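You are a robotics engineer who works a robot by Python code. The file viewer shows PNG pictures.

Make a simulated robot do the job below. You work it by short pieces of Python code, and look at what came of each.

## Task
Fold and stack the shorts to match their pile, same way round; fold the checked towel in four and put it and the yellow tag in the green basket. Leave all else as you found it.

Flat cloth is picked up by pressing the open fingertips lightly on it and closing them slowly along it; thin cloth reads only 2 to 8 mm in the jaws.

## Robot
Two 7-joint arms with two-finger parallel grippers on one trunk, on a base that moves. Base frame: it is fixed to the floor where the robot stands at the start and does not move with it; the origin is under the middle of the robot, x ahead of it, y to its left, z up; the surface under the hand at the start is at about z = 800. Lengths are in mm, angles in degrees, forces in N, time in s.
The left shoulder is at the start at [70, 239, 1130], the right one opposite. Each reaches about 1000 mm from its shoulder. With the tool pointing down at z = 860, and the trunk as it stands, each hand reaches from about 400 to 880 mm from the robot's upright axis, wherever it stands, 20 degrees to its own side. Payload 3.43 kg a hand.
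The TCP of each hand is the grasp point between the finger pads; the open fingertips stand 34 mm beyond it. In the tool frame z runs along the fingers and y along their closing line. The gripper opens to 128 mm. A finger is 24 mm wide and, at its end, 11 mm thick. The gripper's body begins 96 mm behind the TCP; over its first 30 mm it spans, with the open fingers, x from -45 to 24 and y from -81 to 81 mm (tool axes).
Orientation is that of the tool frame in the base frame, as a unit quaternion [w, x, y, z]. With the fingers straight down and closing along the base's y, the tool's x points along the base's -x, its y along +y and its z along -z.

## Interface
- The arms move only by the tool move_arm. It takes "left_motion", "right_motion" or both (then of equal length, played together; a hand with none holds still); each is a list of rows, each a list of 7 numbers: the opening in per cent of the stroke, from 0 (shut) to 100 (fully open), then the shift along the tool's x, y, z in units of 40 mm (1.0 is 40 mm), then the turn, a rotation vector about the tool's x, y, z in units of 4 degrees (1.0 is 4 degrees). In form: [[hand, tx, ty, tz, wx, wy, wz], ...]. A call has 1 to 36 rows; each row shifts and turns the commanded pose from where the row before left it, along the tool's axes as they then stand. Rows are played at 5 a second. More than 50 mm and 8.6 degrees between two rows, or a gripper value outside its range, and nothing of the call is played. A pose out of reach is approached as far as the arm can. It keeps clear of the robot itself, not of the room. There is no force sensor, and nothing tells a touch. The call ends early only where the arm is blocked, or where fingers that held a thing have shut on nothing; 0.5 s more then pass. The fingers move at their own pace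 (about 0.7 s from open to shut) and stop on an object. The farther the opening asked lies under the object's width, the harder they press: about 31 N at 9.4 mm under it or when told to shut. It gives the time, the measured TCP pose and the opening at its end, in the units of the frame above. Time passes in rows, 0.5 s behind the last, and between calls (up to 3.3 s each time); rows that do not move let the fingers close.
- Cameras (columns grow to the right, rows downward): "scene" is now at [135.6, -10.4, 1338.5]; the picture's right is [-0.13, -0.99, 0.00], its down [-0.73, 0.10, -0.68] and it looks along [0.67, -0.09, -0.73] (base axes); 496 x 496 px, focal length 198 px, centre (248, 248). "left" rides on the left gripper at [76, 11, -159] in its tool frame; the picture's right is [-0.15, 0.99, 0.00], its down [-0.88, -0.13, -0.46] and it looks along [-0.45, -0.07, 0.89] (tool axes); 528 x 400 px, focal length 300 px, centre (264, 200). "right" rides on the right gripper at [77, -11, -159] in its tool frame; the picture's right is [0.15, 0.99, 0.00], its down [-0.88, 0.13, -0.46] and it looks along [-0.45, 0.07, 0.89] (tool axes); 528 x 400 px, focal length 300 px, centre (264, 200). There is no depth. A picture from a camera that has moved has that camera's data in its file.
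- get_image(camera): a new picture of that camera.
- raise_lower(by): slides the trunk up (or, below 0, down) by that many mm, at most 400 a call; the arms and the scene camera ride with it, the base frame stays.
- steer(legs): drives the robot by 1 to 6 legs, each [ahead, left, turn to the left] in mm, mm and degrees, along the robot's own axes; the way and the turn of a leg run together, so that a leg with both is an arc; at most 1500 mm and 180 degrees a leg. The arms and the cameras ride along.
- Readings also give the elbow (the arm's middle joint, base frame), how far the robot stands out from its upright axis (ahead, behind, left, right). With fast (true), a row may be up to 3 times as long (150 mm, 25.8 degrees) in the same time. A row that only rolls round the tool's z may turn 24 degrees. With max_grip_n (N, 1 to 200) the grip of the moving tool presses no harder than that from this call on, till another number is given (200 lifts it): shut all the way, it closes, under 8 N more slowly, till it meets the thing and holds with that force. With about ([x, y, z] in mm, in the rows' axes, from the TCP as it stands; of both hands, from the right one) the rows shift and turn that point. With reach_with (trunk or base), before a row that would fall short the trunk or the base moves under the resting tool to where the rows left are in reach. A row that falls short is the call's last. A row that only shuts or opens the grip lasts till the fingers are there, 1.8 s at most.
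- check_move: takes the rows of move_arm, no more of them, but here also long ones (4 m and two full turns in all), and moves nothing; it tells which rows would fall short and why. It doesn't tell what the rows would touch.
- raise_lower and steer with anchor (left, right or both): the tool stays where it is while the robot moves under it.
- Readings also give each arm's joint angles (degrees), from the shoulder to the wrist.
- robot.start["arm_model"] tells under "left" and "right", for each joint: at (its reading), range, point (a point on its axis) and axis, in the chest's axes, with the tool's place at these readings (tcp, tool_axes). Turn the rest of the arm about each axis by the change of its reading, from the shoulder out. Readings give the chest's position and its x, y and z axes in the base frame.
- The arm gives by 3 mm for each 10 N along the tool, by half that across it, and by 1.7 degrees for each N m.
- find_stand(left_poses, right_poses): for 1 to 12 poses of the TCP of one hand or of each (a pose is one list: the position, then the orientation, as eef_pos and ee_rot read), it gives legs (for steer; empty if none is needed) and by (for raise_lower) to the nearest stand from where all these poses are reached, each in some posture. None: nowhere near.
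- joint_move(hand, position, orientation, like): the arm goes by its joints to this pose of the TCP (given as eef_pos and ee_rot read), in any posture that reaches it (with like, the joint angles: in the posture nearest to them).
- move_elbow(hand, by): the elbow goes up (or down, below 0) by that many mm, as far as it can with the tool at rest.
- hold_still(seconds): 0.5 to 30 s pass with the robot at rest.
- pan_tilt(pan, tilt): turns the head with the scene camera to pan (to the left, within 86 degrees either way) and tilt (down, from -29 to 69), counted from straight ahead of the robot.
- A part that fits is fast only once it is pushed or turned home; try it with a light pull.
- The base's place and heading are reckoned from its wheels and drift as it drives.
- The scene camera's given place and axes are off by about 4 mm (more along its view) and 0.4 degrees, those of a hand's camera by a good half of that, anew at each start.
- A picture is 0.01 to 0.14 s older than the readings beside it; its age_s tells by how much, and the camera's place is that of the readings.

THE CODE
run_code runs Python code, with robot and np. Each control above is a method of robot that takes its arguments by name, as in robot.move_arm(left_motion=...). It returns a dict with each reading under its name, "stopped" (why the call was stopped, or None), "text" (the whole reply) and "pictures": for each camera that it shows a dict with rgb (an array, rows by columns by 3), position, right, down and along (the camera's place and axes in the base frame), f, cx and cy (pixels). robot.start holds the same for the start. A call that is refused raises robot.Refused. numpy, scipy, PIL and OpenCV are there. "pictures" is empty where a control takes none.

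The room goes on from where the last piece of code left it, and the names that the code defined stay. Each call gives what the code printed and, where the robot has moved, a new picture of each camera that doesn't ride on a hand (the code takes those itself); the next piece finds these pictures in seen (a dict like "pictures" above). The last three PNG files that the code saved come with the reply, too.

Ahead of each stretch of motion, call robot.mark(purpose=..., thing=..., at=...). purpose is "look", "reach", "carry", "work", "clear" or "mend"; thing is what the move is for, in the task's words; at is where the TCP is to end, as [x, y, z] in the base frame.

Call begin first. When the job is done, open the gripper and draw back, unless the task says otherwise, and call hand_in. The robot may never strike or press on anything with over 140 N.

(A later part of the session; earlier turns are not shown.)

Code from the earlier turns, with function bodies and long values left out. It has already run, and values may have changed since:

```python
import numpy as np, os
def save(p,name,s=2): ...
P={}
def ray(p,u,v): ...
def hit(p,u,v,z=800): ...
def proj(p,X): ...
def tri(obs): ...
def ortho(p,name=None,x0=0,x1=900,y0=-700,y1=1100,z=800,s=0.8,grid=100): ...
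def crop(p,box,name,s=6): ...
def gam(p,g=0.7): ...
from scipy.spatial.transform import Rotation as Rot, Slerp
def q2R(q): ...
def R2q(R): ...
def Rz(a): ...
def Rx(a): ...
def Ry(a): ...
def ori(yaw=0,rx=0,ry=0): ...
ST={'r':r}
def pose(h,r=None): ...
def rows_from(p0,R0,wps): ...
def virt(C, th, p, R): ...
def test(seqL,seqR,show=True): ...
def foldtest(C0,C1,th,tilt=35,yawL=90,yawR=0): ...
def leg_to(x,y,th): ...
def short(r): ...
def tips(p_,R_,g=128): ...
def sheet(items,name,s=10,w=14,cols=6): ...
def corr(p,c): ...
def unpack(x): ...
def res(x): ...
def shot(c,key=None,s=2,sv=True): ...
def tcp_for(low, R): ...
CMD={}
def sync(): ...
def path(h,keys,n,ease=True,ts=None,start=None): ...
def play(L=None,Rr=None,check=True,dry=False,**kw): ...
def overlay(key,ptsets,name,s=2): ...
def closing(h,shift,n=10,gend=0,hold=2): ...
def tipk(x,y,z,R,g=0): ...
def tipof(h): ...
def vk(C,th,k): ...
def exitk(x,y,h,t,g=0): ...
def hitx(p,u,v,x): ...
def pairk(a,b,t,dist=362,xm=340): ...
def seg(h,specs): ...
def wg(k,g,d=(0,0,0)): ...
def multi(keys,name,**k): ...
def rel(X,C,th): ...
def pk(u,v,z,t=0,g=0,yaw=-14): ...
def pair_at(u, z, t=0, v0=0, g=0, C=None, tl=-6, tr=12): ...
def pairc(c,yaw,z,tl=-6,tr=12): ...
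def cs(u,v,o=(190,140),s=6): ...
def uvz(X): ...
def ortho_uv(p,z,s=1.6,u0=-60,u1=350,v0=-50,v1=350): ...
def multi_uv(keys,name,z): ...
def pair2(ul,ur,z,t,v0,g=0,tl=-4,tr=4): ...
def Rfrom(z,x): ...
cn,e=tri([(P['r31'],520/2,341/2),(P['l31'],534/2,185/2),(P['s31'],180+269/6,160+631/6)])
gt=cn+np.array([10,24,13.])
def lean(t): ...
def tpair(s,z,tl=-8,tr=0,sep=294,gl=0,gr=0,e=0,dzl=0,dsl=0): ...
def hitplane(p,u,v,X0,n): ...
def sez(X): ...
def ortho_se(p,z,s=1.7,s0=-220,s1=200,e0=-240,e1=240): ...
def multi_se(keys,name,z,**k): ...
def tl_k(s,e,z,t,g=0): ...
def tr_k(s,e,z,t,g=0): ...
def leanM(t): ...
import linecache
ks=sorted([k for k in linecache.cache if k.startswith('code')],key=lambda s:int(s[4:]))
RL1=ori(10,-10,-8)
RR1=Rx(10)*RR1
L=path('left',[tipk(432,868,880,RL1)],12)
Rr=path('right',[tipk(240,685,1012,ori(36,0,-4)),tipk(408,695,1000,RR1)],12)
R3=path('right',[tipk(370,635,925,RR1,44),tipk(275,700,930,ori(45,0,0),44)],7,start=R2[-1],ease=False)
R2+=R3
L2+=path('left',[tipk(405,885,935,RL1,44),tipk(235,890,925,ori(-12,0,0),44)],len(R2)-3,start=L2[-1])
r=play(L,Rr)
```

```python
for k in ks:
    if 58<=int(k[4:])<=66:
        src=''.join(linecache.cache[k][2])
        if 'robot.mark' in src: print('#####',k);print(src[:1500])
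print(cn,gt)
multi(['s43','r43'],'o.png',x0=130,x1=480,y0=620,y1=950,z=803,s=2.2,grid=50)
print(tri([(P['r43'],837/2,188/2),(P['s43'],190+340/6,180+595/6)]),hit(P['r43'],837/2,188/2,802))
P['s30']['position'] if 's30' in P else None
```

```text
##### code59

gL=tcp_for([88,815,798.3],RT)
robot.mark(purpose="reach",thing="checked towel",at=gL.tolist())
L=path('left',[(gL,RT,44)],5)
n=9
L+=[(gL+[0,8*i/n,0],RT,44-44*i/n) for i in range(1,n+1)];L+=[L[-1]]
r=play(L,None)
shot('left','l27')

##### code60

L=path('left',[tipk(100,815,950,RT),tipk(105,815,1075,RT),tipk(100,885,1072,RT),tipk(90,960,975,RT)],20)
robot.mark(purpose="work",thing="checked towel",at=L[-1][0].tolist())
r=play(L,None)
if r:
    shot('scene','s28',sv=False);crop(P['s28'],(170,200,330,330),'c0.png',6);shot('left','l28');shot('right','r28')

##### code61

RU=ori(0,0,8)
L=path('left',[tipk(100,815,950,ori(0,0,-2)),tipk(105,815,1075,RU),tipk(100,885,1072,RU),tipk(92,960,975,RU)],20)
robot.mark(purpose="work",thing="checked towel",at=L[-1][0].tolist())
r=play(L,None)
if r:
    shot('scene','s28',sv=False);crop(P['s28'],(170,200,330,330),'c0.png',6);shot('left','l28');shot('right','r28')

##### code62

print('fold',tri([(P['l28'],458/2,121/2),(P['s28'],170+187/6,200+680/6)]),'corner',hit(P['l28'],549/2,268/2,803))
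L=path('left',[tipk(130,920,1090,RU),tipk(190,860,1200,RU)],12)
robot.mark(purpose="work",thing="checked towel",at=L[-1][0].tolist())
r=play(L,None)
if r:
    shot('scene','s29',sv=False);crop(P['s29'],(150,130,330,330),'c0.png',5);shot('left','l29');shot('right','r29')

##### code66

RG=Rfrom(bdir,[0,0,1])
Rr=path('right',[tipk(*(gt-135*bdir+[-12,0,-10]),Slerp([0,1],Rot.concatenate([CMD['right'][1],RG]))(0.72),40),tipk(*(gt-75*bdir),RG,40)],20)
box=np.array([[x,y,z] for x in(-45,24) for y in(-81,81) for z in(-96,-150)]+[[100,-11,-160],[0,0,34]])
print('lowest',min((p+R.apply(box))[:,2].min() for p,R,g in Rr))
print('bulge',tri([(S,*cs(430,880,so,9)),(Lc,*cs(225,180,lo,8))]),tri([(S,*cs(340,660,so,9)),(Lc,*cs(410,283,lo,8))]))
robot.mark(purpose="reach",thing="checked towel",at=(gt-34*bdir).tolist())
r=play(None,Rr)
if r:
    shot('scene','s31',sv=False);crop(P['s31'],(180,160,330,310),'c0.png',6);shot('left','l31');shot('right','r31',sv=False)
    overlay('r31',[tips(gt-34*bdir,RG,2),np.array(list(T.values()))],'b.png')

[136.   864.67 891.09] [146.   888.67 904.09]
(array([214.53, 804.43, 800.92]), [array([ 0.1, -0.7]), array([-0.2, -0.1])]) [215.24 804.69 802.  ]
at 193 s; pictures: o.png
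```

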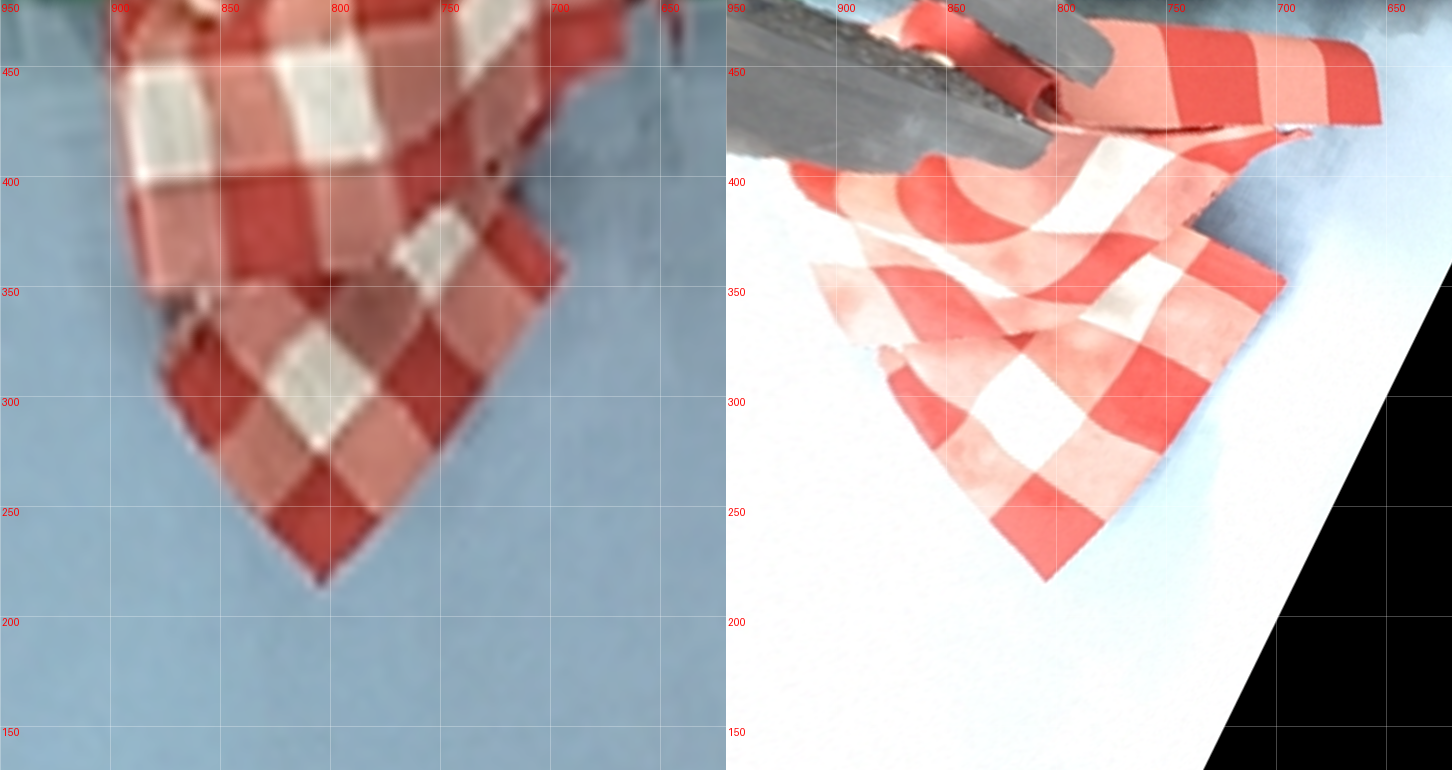

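```python
crop(gam(P['r43'],1.5),(275,50,430,220),'c1.png',6)
crop(P['s43'],(225,235,285,285),'c2.png',14)
for uv in [(290,65),(304,66),(335,73),(365,77),(394,85),(418.5,94),(403,121),(384,146),(360,170)]: print(uv,hit(P['r43'],*uv,802).round(0))
```

```text
(290, 65) [352. 696. 802.]
(304, 66) [337. 705. 802.]
(335, 73) [306. 729. 802.]
(365, 77) [274. 751. 802.]
(394, 85) [242. 778. 802.]
(418.5, 94) [215. 805. 802.]
(403, 121) [240. 833. 802.]
(384, 146) [273. 858. 802.]
(360, 170) [314. 880. 802.]
at 193 s; pictures: c1.png, c2.png
```

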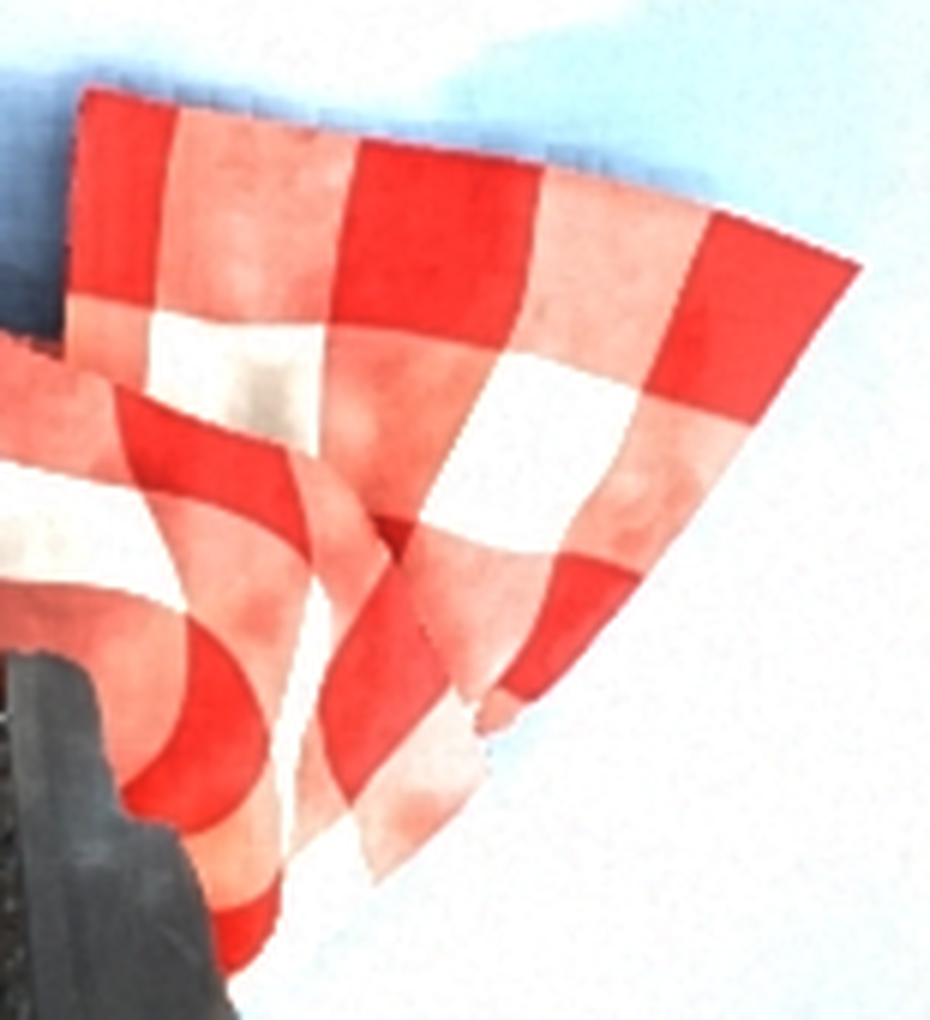

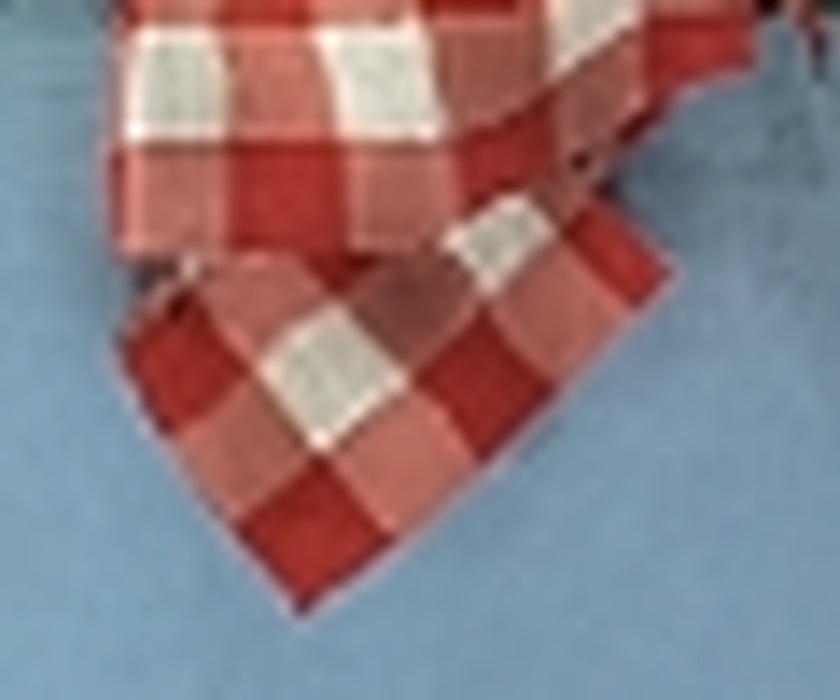

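```python
CL=np.array([215,805,0.]);uh=Rz(-44).apply([1,0,0]);ul=Rz(46).apply([1,0,0])
RP=ori(46,0,0);pc=CL+11*ul+28*uh;print(pc)
L=[wg(CMD['left'],40*i/3,(0,0,1.5*i)) for i in(1,2,3)]
L+=path('left',[tipk(415,878,935,ori(14,-8,-6),40),tipk(300,840,925,ori(34,-2,-2),40),tipk(pc[0],pc[1],850,RP,40)],14,start=L[-1])
Rr=path('right',[tipk(408,650,865,RR1)],8)
Rr+=[wg(Rr[-1],40*i/2,(0,0,1.5*i)) for i in(1,2)]
Rr+=path('right',[tipk(398,635,915,RR1,40),tipk(330,560,960,Rx(20)*ori(65),40)],7,start=Rr[-1])
print(len(L),len(Rr),[round(np.linalg.norm(a[0]-b[0])) for a,b in zip(L,Rr)])
robot.mark(purpose="mend",thing="checked towel",at=L[-1][0].tolist())
r=play(L,Rr)
if r:
    shot('scene','s44',sv=False);shot('left','l44');shot('right','r44');multi(['s44','l44','r44'],'o.png',x0=130,x1=480,y0=620,y1=950,z=802,s=1.7,grid=50)
```

```text
[242.78 793.46   0.  ]
17 17 [218, 215, 213, 214, 221, 233, 243, 244, 239, 234, 231, 231, 236, 246, 259, 273, 282]
left_motion 17 max step mm 31.9 deg 4.7
right_motion 17 max step mm 30.6 deg 3.8
stopped: None t 197.0
left [242.4 791.1 885.2] err [-0.38 -2.36  1.2 ] rot err [-0.26  0.02  0.01] gap 40.3 elbow [131.0, 1083.0, 1261.0]
right [328.8 548.6 992.4] err [-1.2   0.23  0.45] rot err [ 0.13  0.15 -0.11] gap 40.3 elbow [65.0, 252.0, 1242.0]
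at 197 s; pictures: scene, l44.png, r44.png, o.png
```

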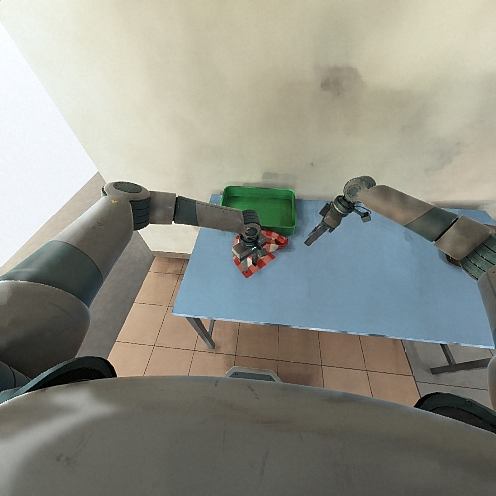

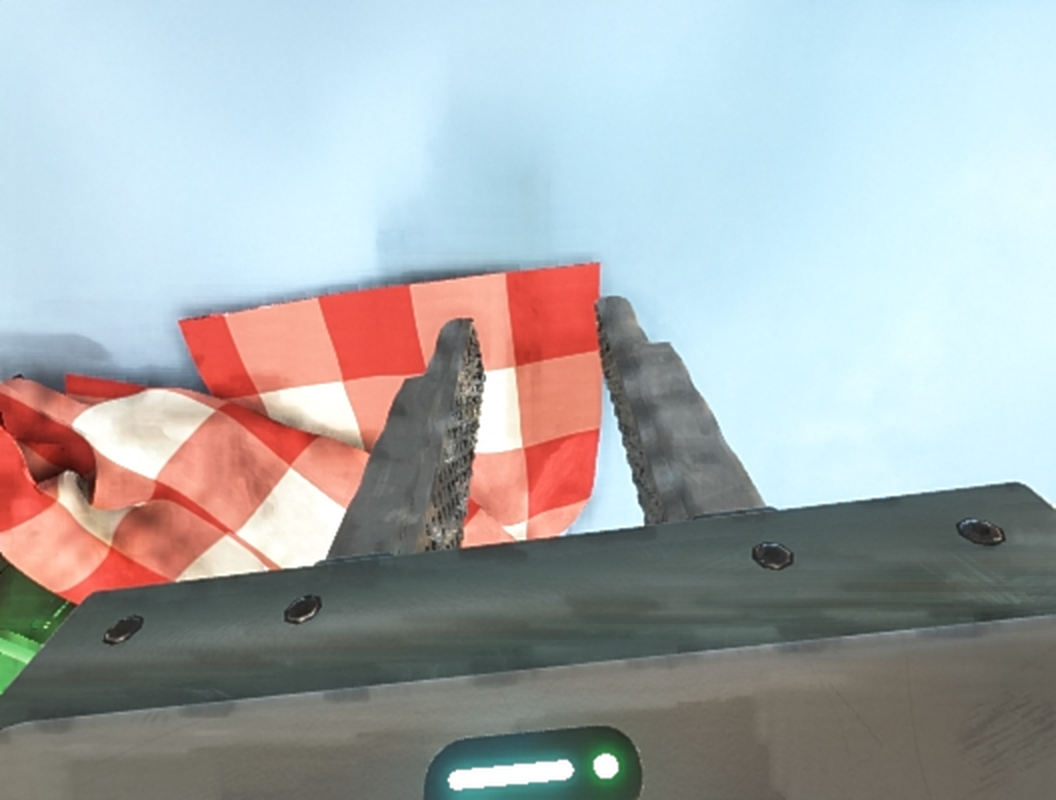

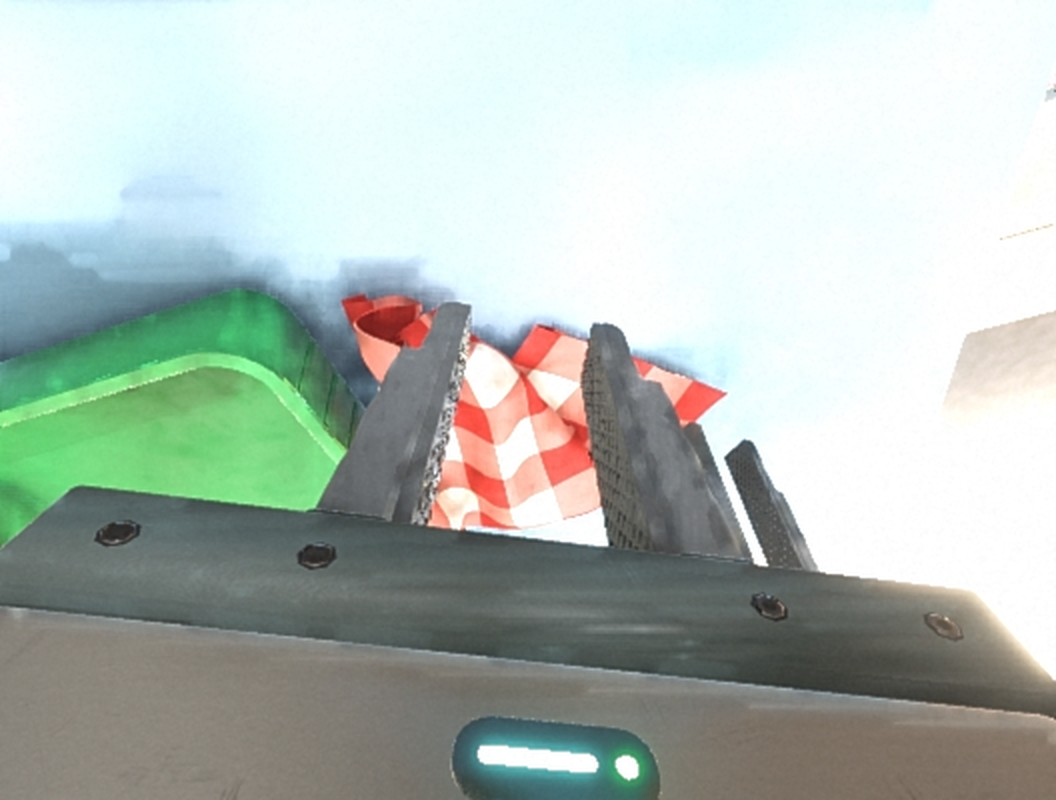

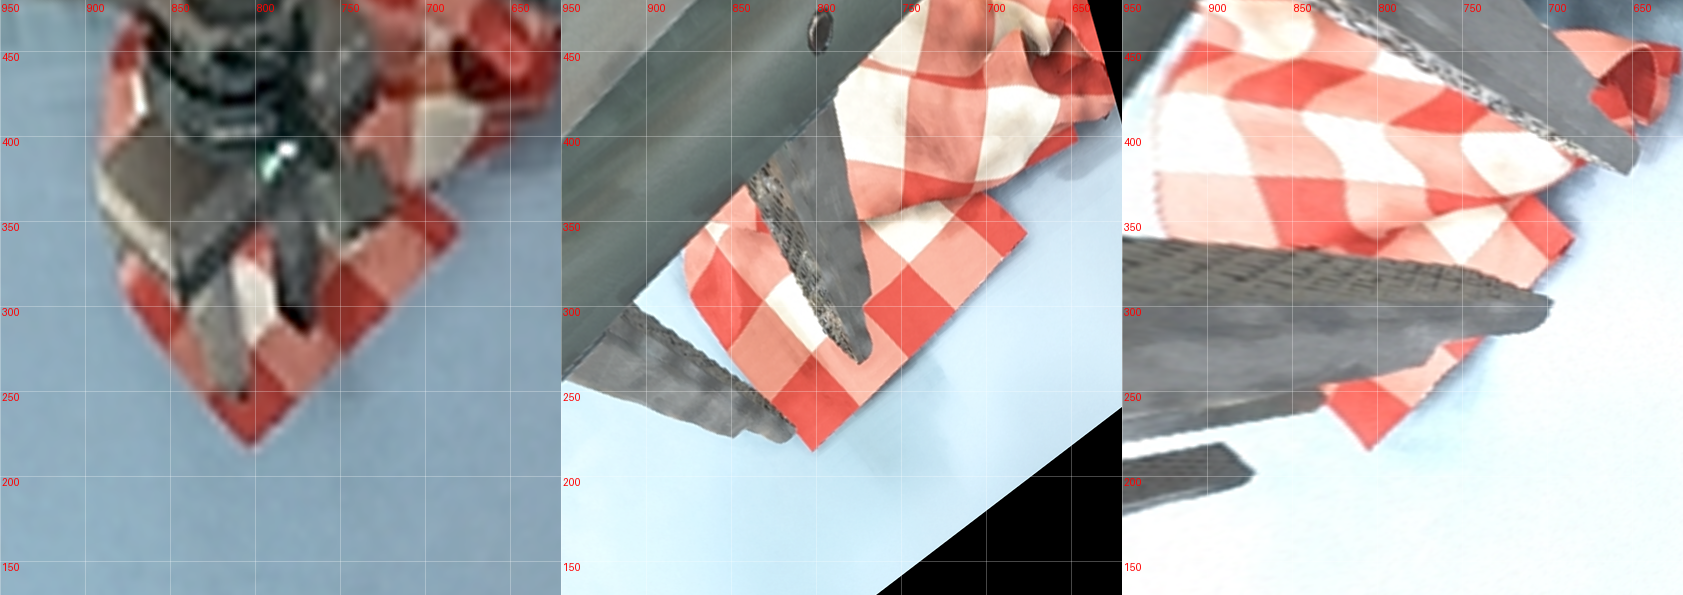

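```python
crop(gam(P['l44'],1.0),(80,110,320,250),'c1.png',5)
crop(gam(P['r44'],1.6),(240,145,375,230),'c2.png',8)
print(hit(P['l44'],599/2,263/2,801.5),tri([(P['l44'],599/2,263/2),(P['r44'],727/2,394/2)]))
print(tri([(P['l44'],178/2,321/2),(P['r44'],536/2,324/2)]))
print(tri([(P['l44'],505/2,273/2),(P['r44'],694/2,378/2)]))
for uv in [(505,273),(410,285),(318,297),(226,313),(600,350),(600,428)]: print(uv,hit(P['l44'],uv[0]/2,uv[1]/2,801.5).round(1))
```

```text
[214.77 802.35 801.5 ] (array([215.09, 801.91, 804.74]), [array([-0.2,  1. ]), array([ 0.4, -0.3])])
(array([339.63, 677.61, 808.16]), [array([-0.1,  0.6]), array([ 0.2, -0.3])])
(array([240.33, 773.77, 805.19]), [array([ 0.1, -0.3]), array([-0.1,  0.2])])
(505, 273) [241.5 774.4 801.5]
(410, 285) [269.6 746.  801.5]
(318, 297) [297.5 718.1 801.5]
(226, 313) [327.6 690.4 801.5]
(600, 350) [243.6 827.5 801.5]
(600, 428) [273.4 853.  801.5]
at 197 s; pictures: c1.png, c2.png
```

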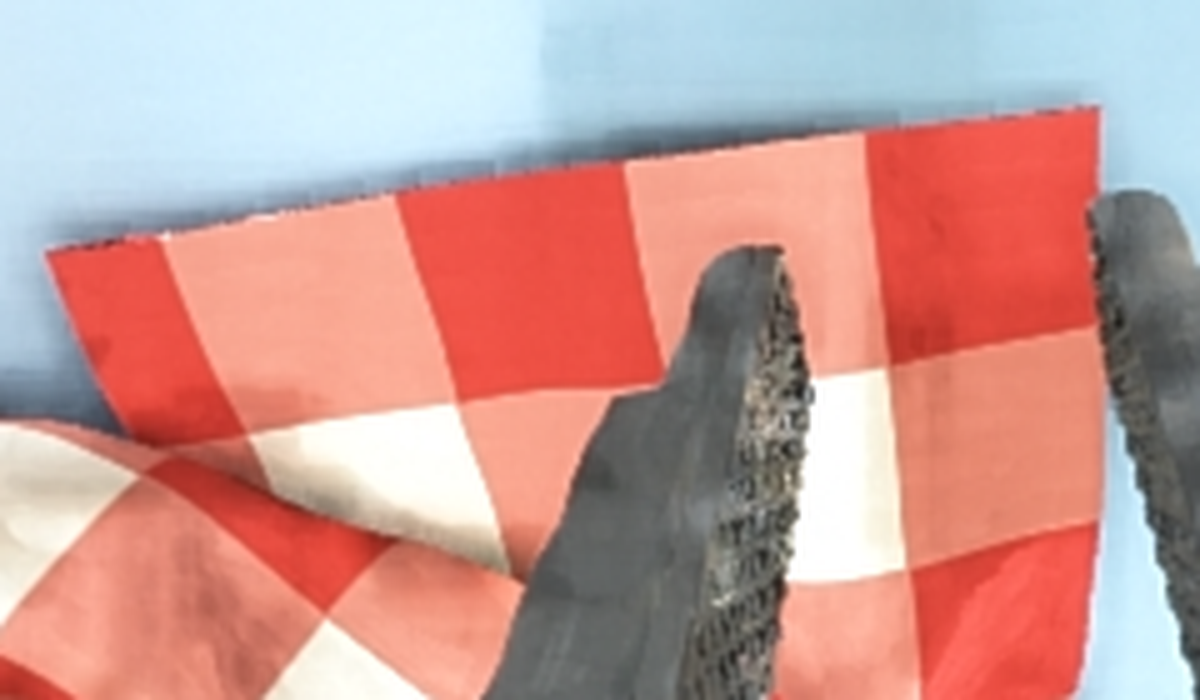

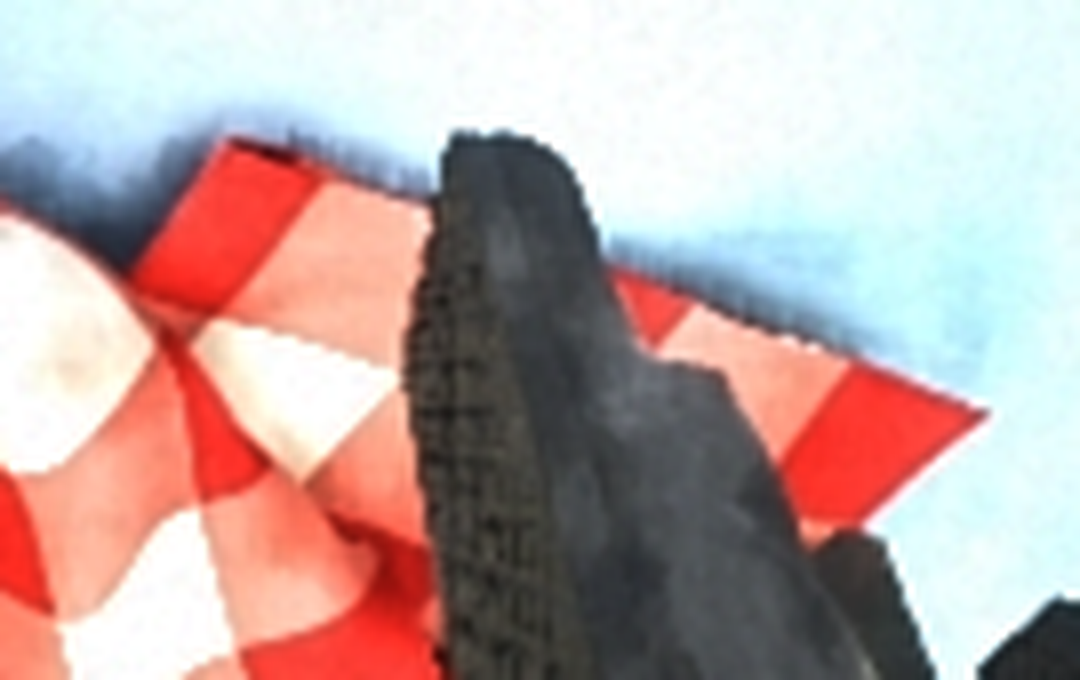

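```python
CL=np.array([215,802.2,0.]);uh=Rz(-46).apply([1,0,0]);ul=Rz(44).apply([1,0,0])
RP=ori(44,0,0);RP=Rot.from_rotvec(np.radians(-3)*(-uh))*RP;print(RP.apply([0,0,1]))
gL=tcp_for(CL-3*ul+26*uh+[0.4,2.4,797.9],RP)
overlay('l44',[tips(gL-[0.4,2.4,-3.5],RP,38)],'a.png')
robot.mark(purpose="reach",thing="checked towel",at=gL.tolist())
L=path('left',[(gL,RP,38)],5)
n=9
L+=[(gL-uh*5*i/n,RP,38-38*i/n) for i in range(1,n+1)];L+=[L[-1]]
r=play(L,None)
shot('left','l45');shot('right','r45',sv=False)
```

```text
[ 0.04  0.04 -1.  ]
left_motion 15 max step mm 13.6 deg 0.9
stopped: None t 204.1
left [235.4 790.8 836.6] err [ 0.59 -3.35  4.14] rot err [-0.39 -0.5   0.03] gap 2.5 elbow [126.0, 1069.0, 1233.0]
right [328.7 548.7 992.6] err [-1.3   0.33  0.65] rot err [ 0.13  0.17 -0.27] gap 40.3 elbow [65.0, 252.0, 1242.0]
at 204 s; pictures: scene, a.png, l45.png
```

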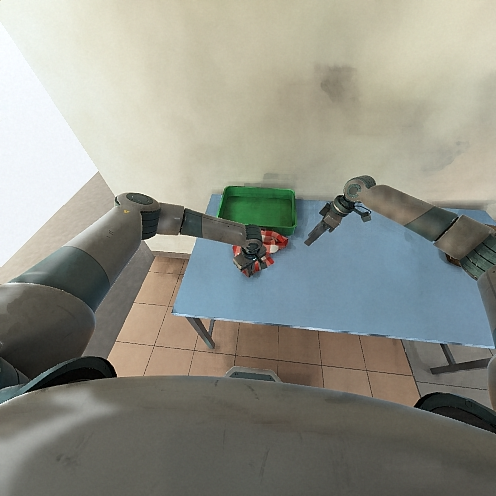

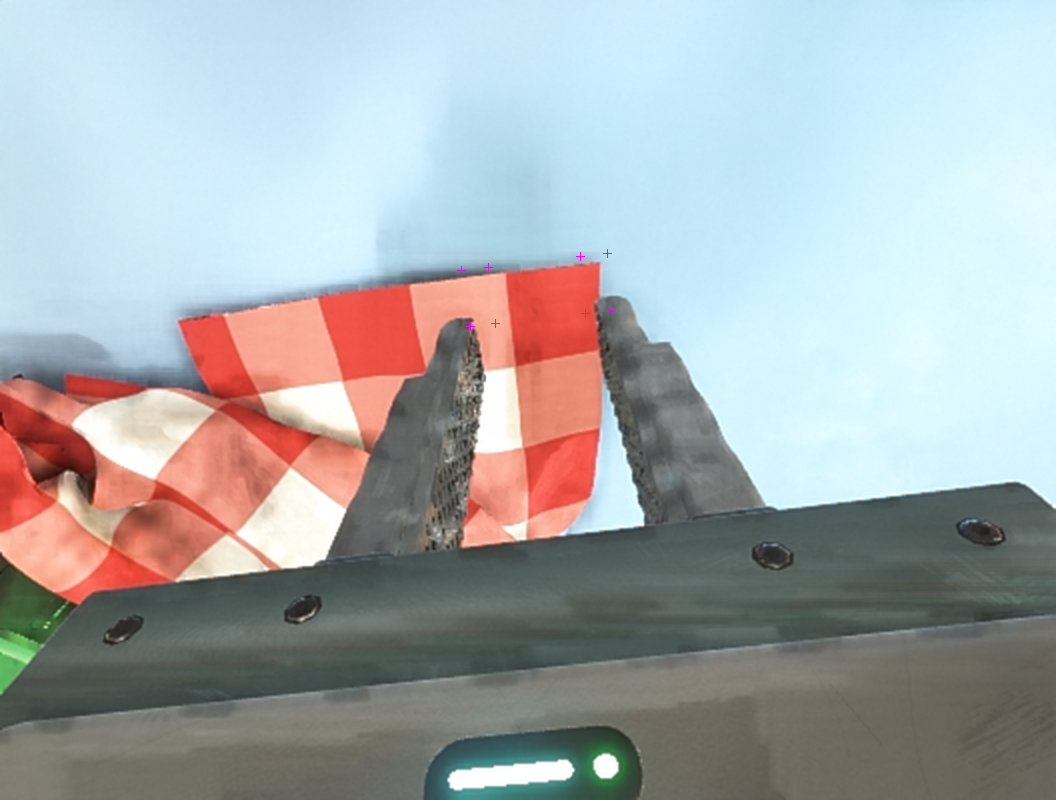

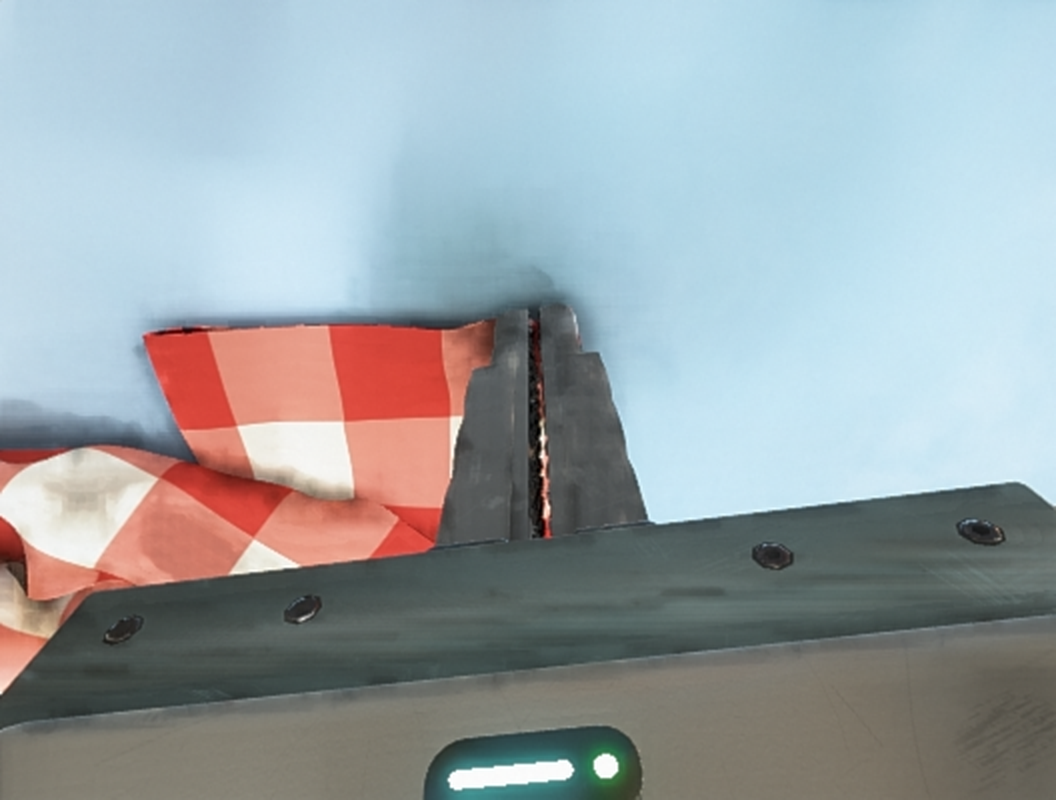

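```python
t0=tipof('left');RU=ori(15,0,6)
L=path('left',[tipk(t0[0]+5,t0[1]+3,900,RP),tipk(215,820,1080,ori(28,0,3)),tipk(190,850,1205,RU)],16)
robot.mark(purpose="mend",thing="checked towel",at=L[-1][0].tolist())
r=play(L,None)
if r:
    shot('scene','s46',sv=False);crop(P['s46'],(170,130,330,320),'c0.png',5);shot('left','l46');shot('right','r46')
```

```text
left_motion 16 max step mm 34.7 deg 3.2
stopped: None t 207.8
left [ 193.5  849.3 1239.9] err [-0.05 -0.7   1.09] rot err [0.02 0.13 0.3 ] gap 2.5 elbow [104.0, 1170.0, 1464.0]
right [328.7 549.2 992.6] err [-1.3   0.83  0.65] rot err [ 0.07  0.27 -0.25] gap 40.3 elbow [65.0, 252.0, 1241.0]
at 208 s; pictures: scene, c0.png, l46.png, r46.png
```

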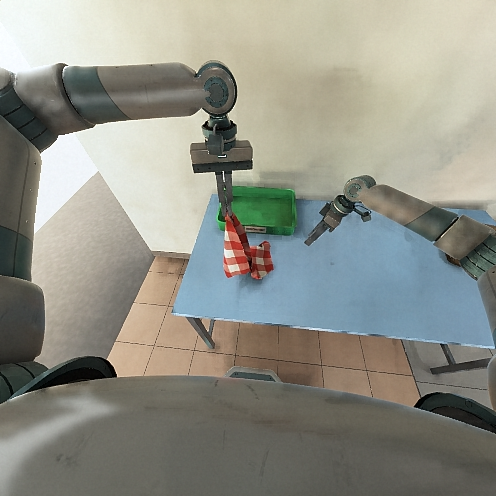

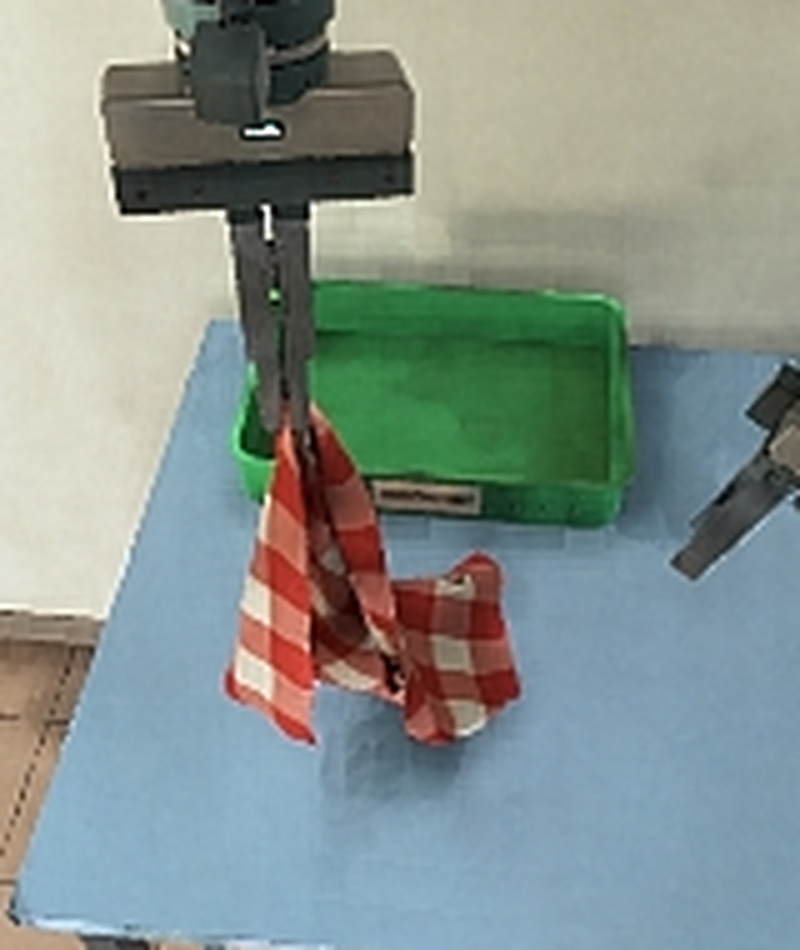

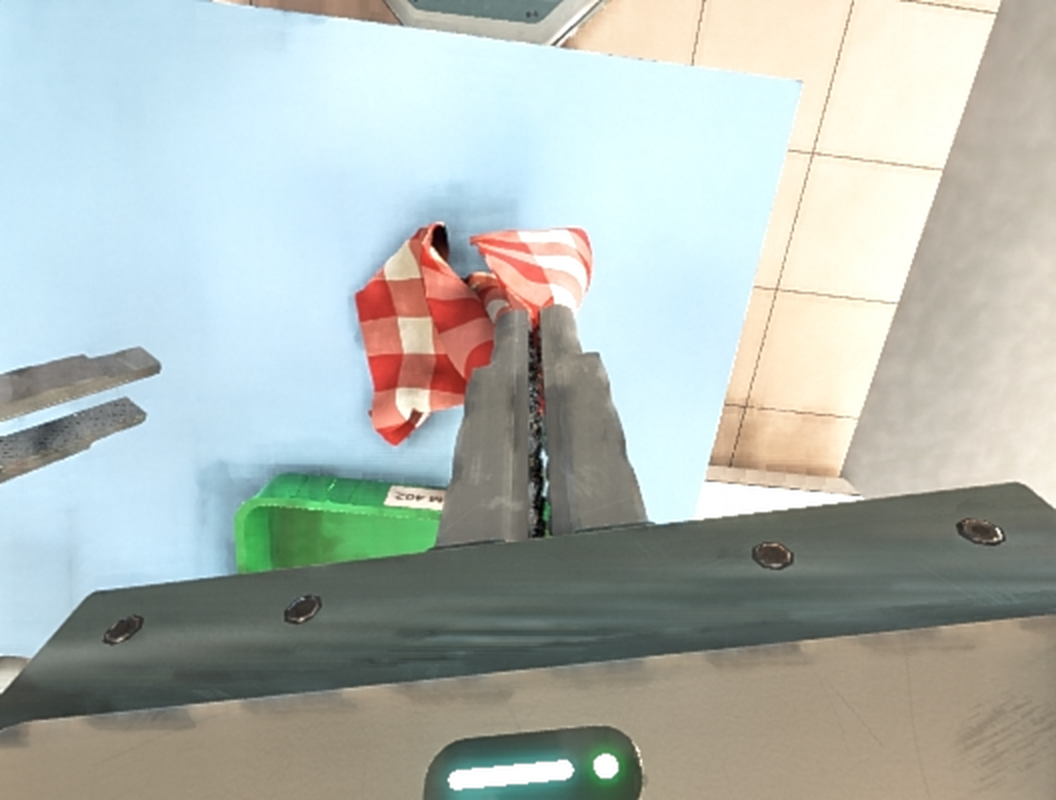

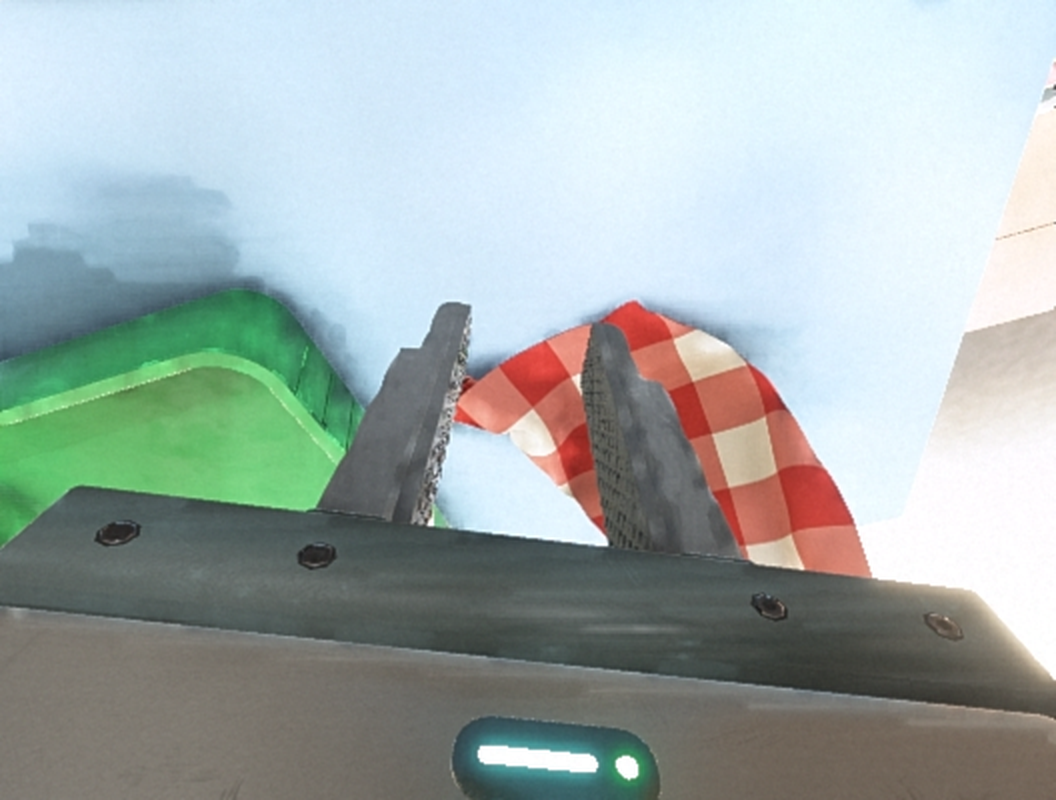

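```python
crop(P['s46'],(210,205,280,290),'c0.png',12);crop(P['l46'],(200,100,310,175),'c1.png',10)
cn,e=tri([(P['l46'],470/2,240/2),(P['s46'],170+315/5,130+745/5)]);print(cn,e,np.linalg.norm(cn-tipof('left')))
print('bulge',tri([(P['l46'],588/2,234/2),(P['s46'],170+228/5,130+692/5)]))
print(tipof('left'),CMD['right'][0],ST['r']['right_joint angles'])
```

```text
[182.16 826.12 877.44] [array([16.2, -6.7]), array([ 6.9, -2.9])] 329.56254824727444
bulge (array([171.26, 902.56, 943.28]), [array([ 7.5, -1.2]), array([ 3. , -0.3])])
[ 189.87  849.29 1206.09] [330.   548.37 991.95] [66.1, 40.1, -75.3, 86.3, 86.6, -73.6, -22.0]
at 208 s; pictures: c0.png, c1.png
```

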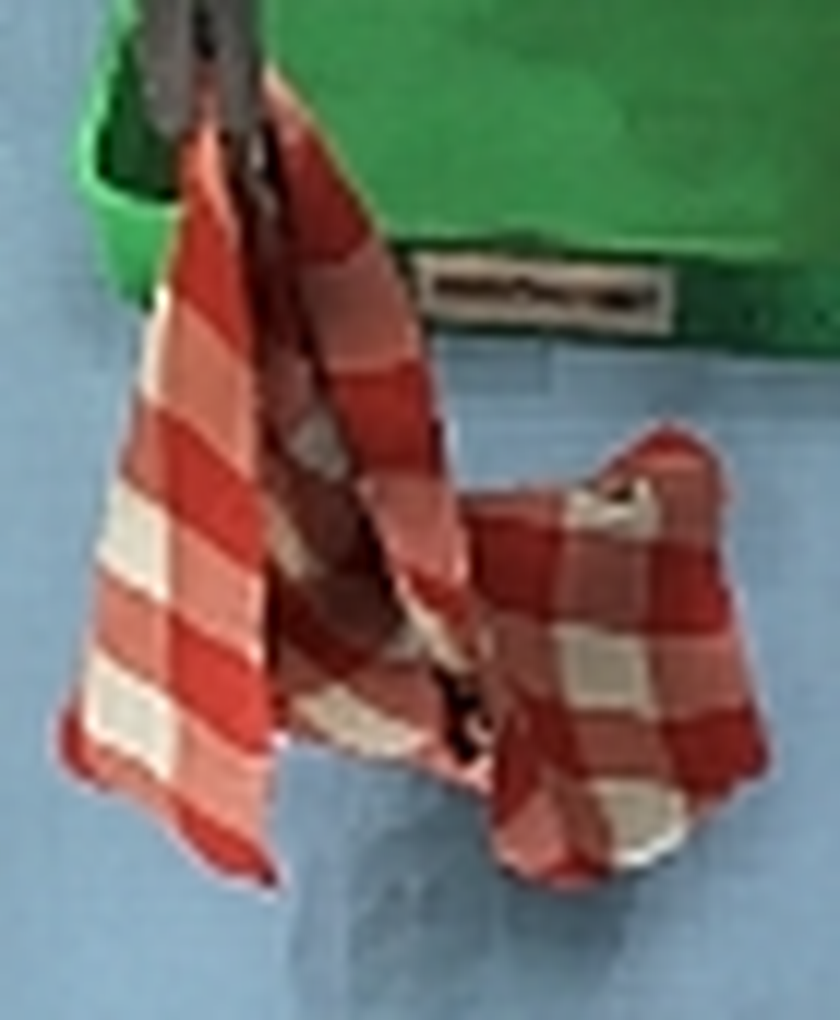

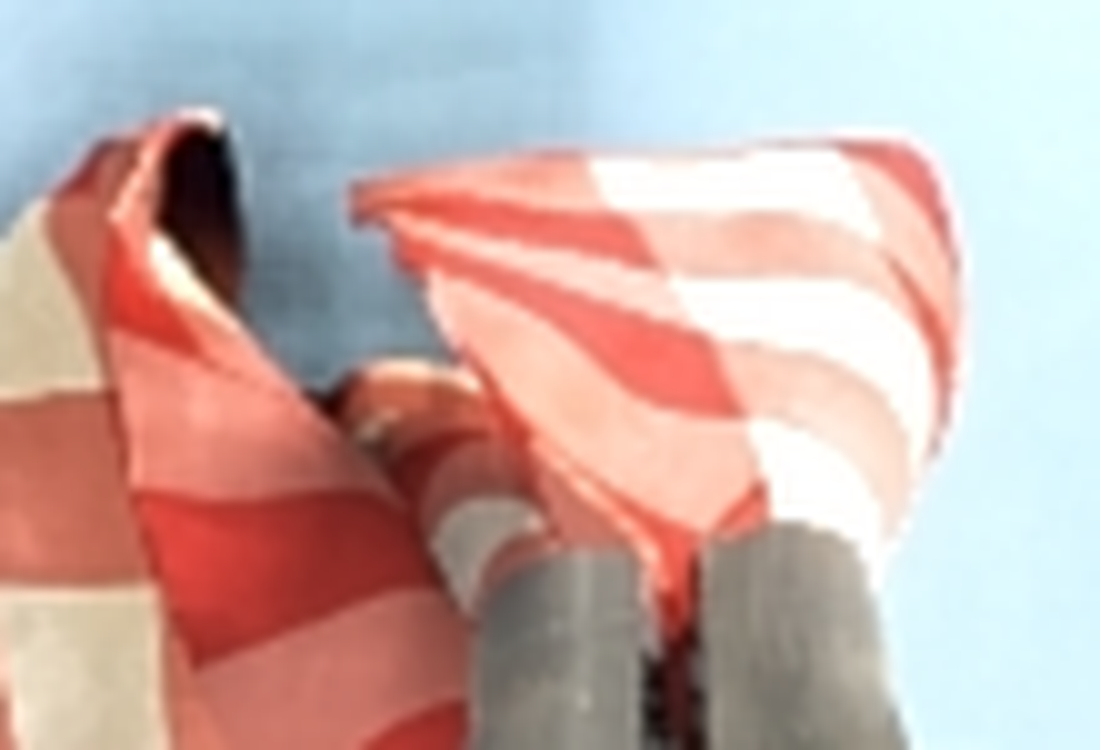

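```python
shot('scene','s47',sv=False);shot('left','l47',sv=False);shot('right','r47')
crop(P['s47'],(210,205,280,290),'c0.png',12);crop(P['l47'],(200,100,310,175),'c1.png',10)
```

```text
at 211 s; pictures: r47.png, c0.png, c1.png
```

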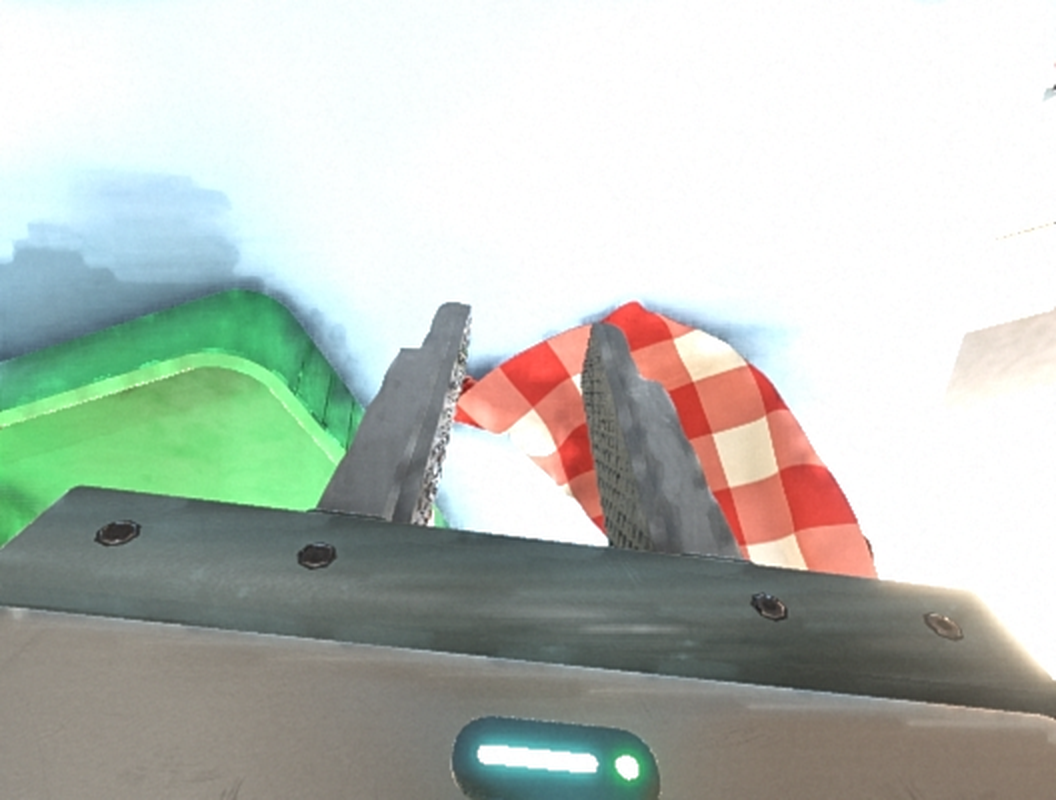

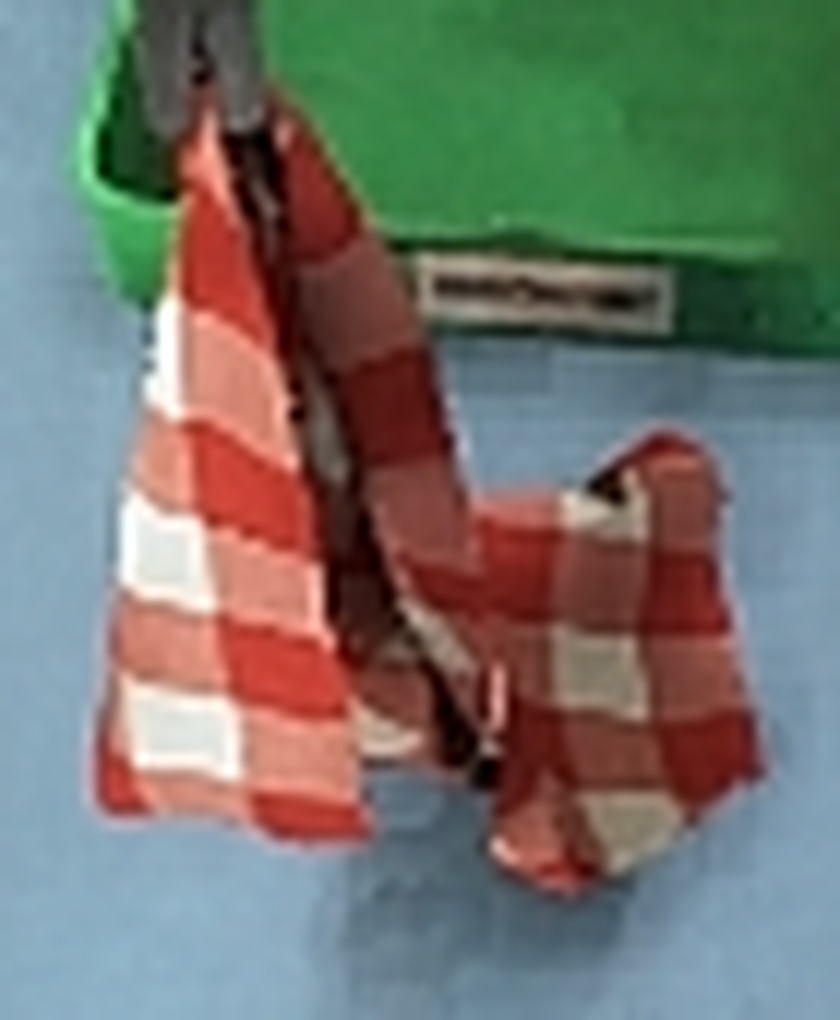

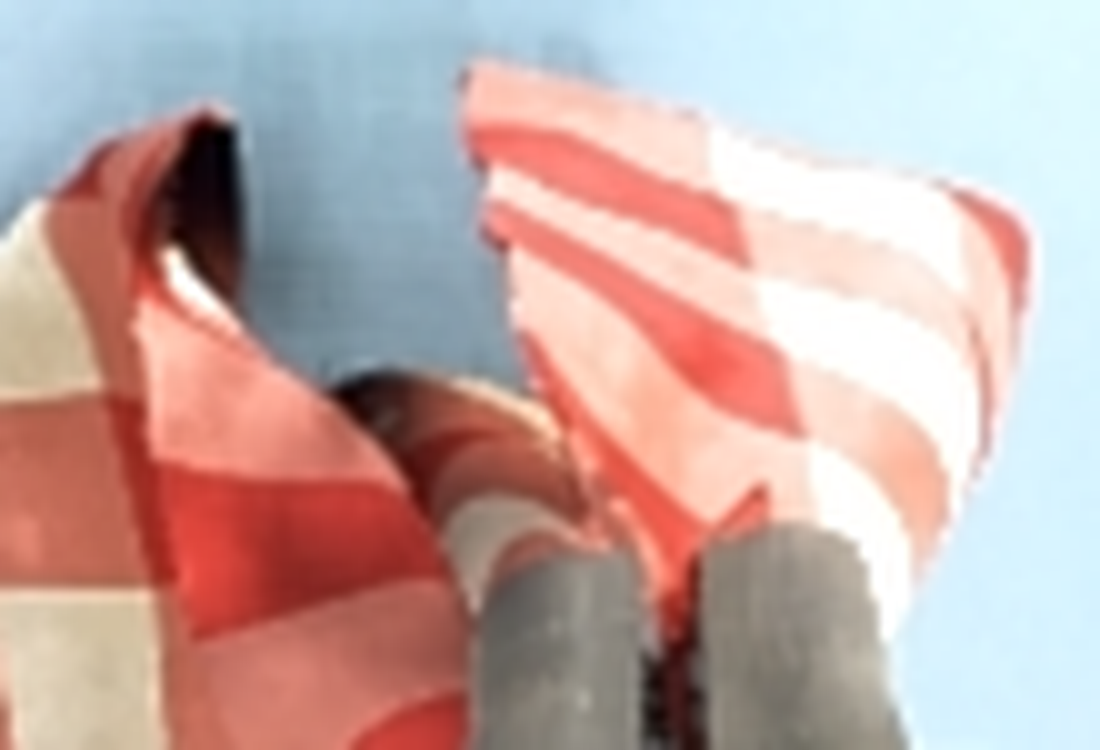

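```python
shot('scene','s48',sv=False);shot('left','l48',sv=False)
crop(P['s48'],(210,205,280,290),'c0.png',12);crop(P['l48'],(200,100,310,175),'c1.png',10)
print('bulk nose',tri([(P['l47'],200+205/10,100+105/10),(P['s47'],210+560/12,205+890/12)]))
print('bulk right',tri([(P['l46'],356/2,294/2),(P['s47'],210+765/12,205+775/12),(P['r47'],636/2,301/2)]))
```

```text
bulk nose (array([187.63, 764.62, 851.21]), [array([-3.6,  0.7]), array([-1.6,  0.4])])
bulk right (array([271.45, 685.84, 804.89]), [array([0.2, 0.5]), array([0.1, 0.1]), array([0.4, 0.1])])
at 211 s; pictures: c0.png, c1.png
```

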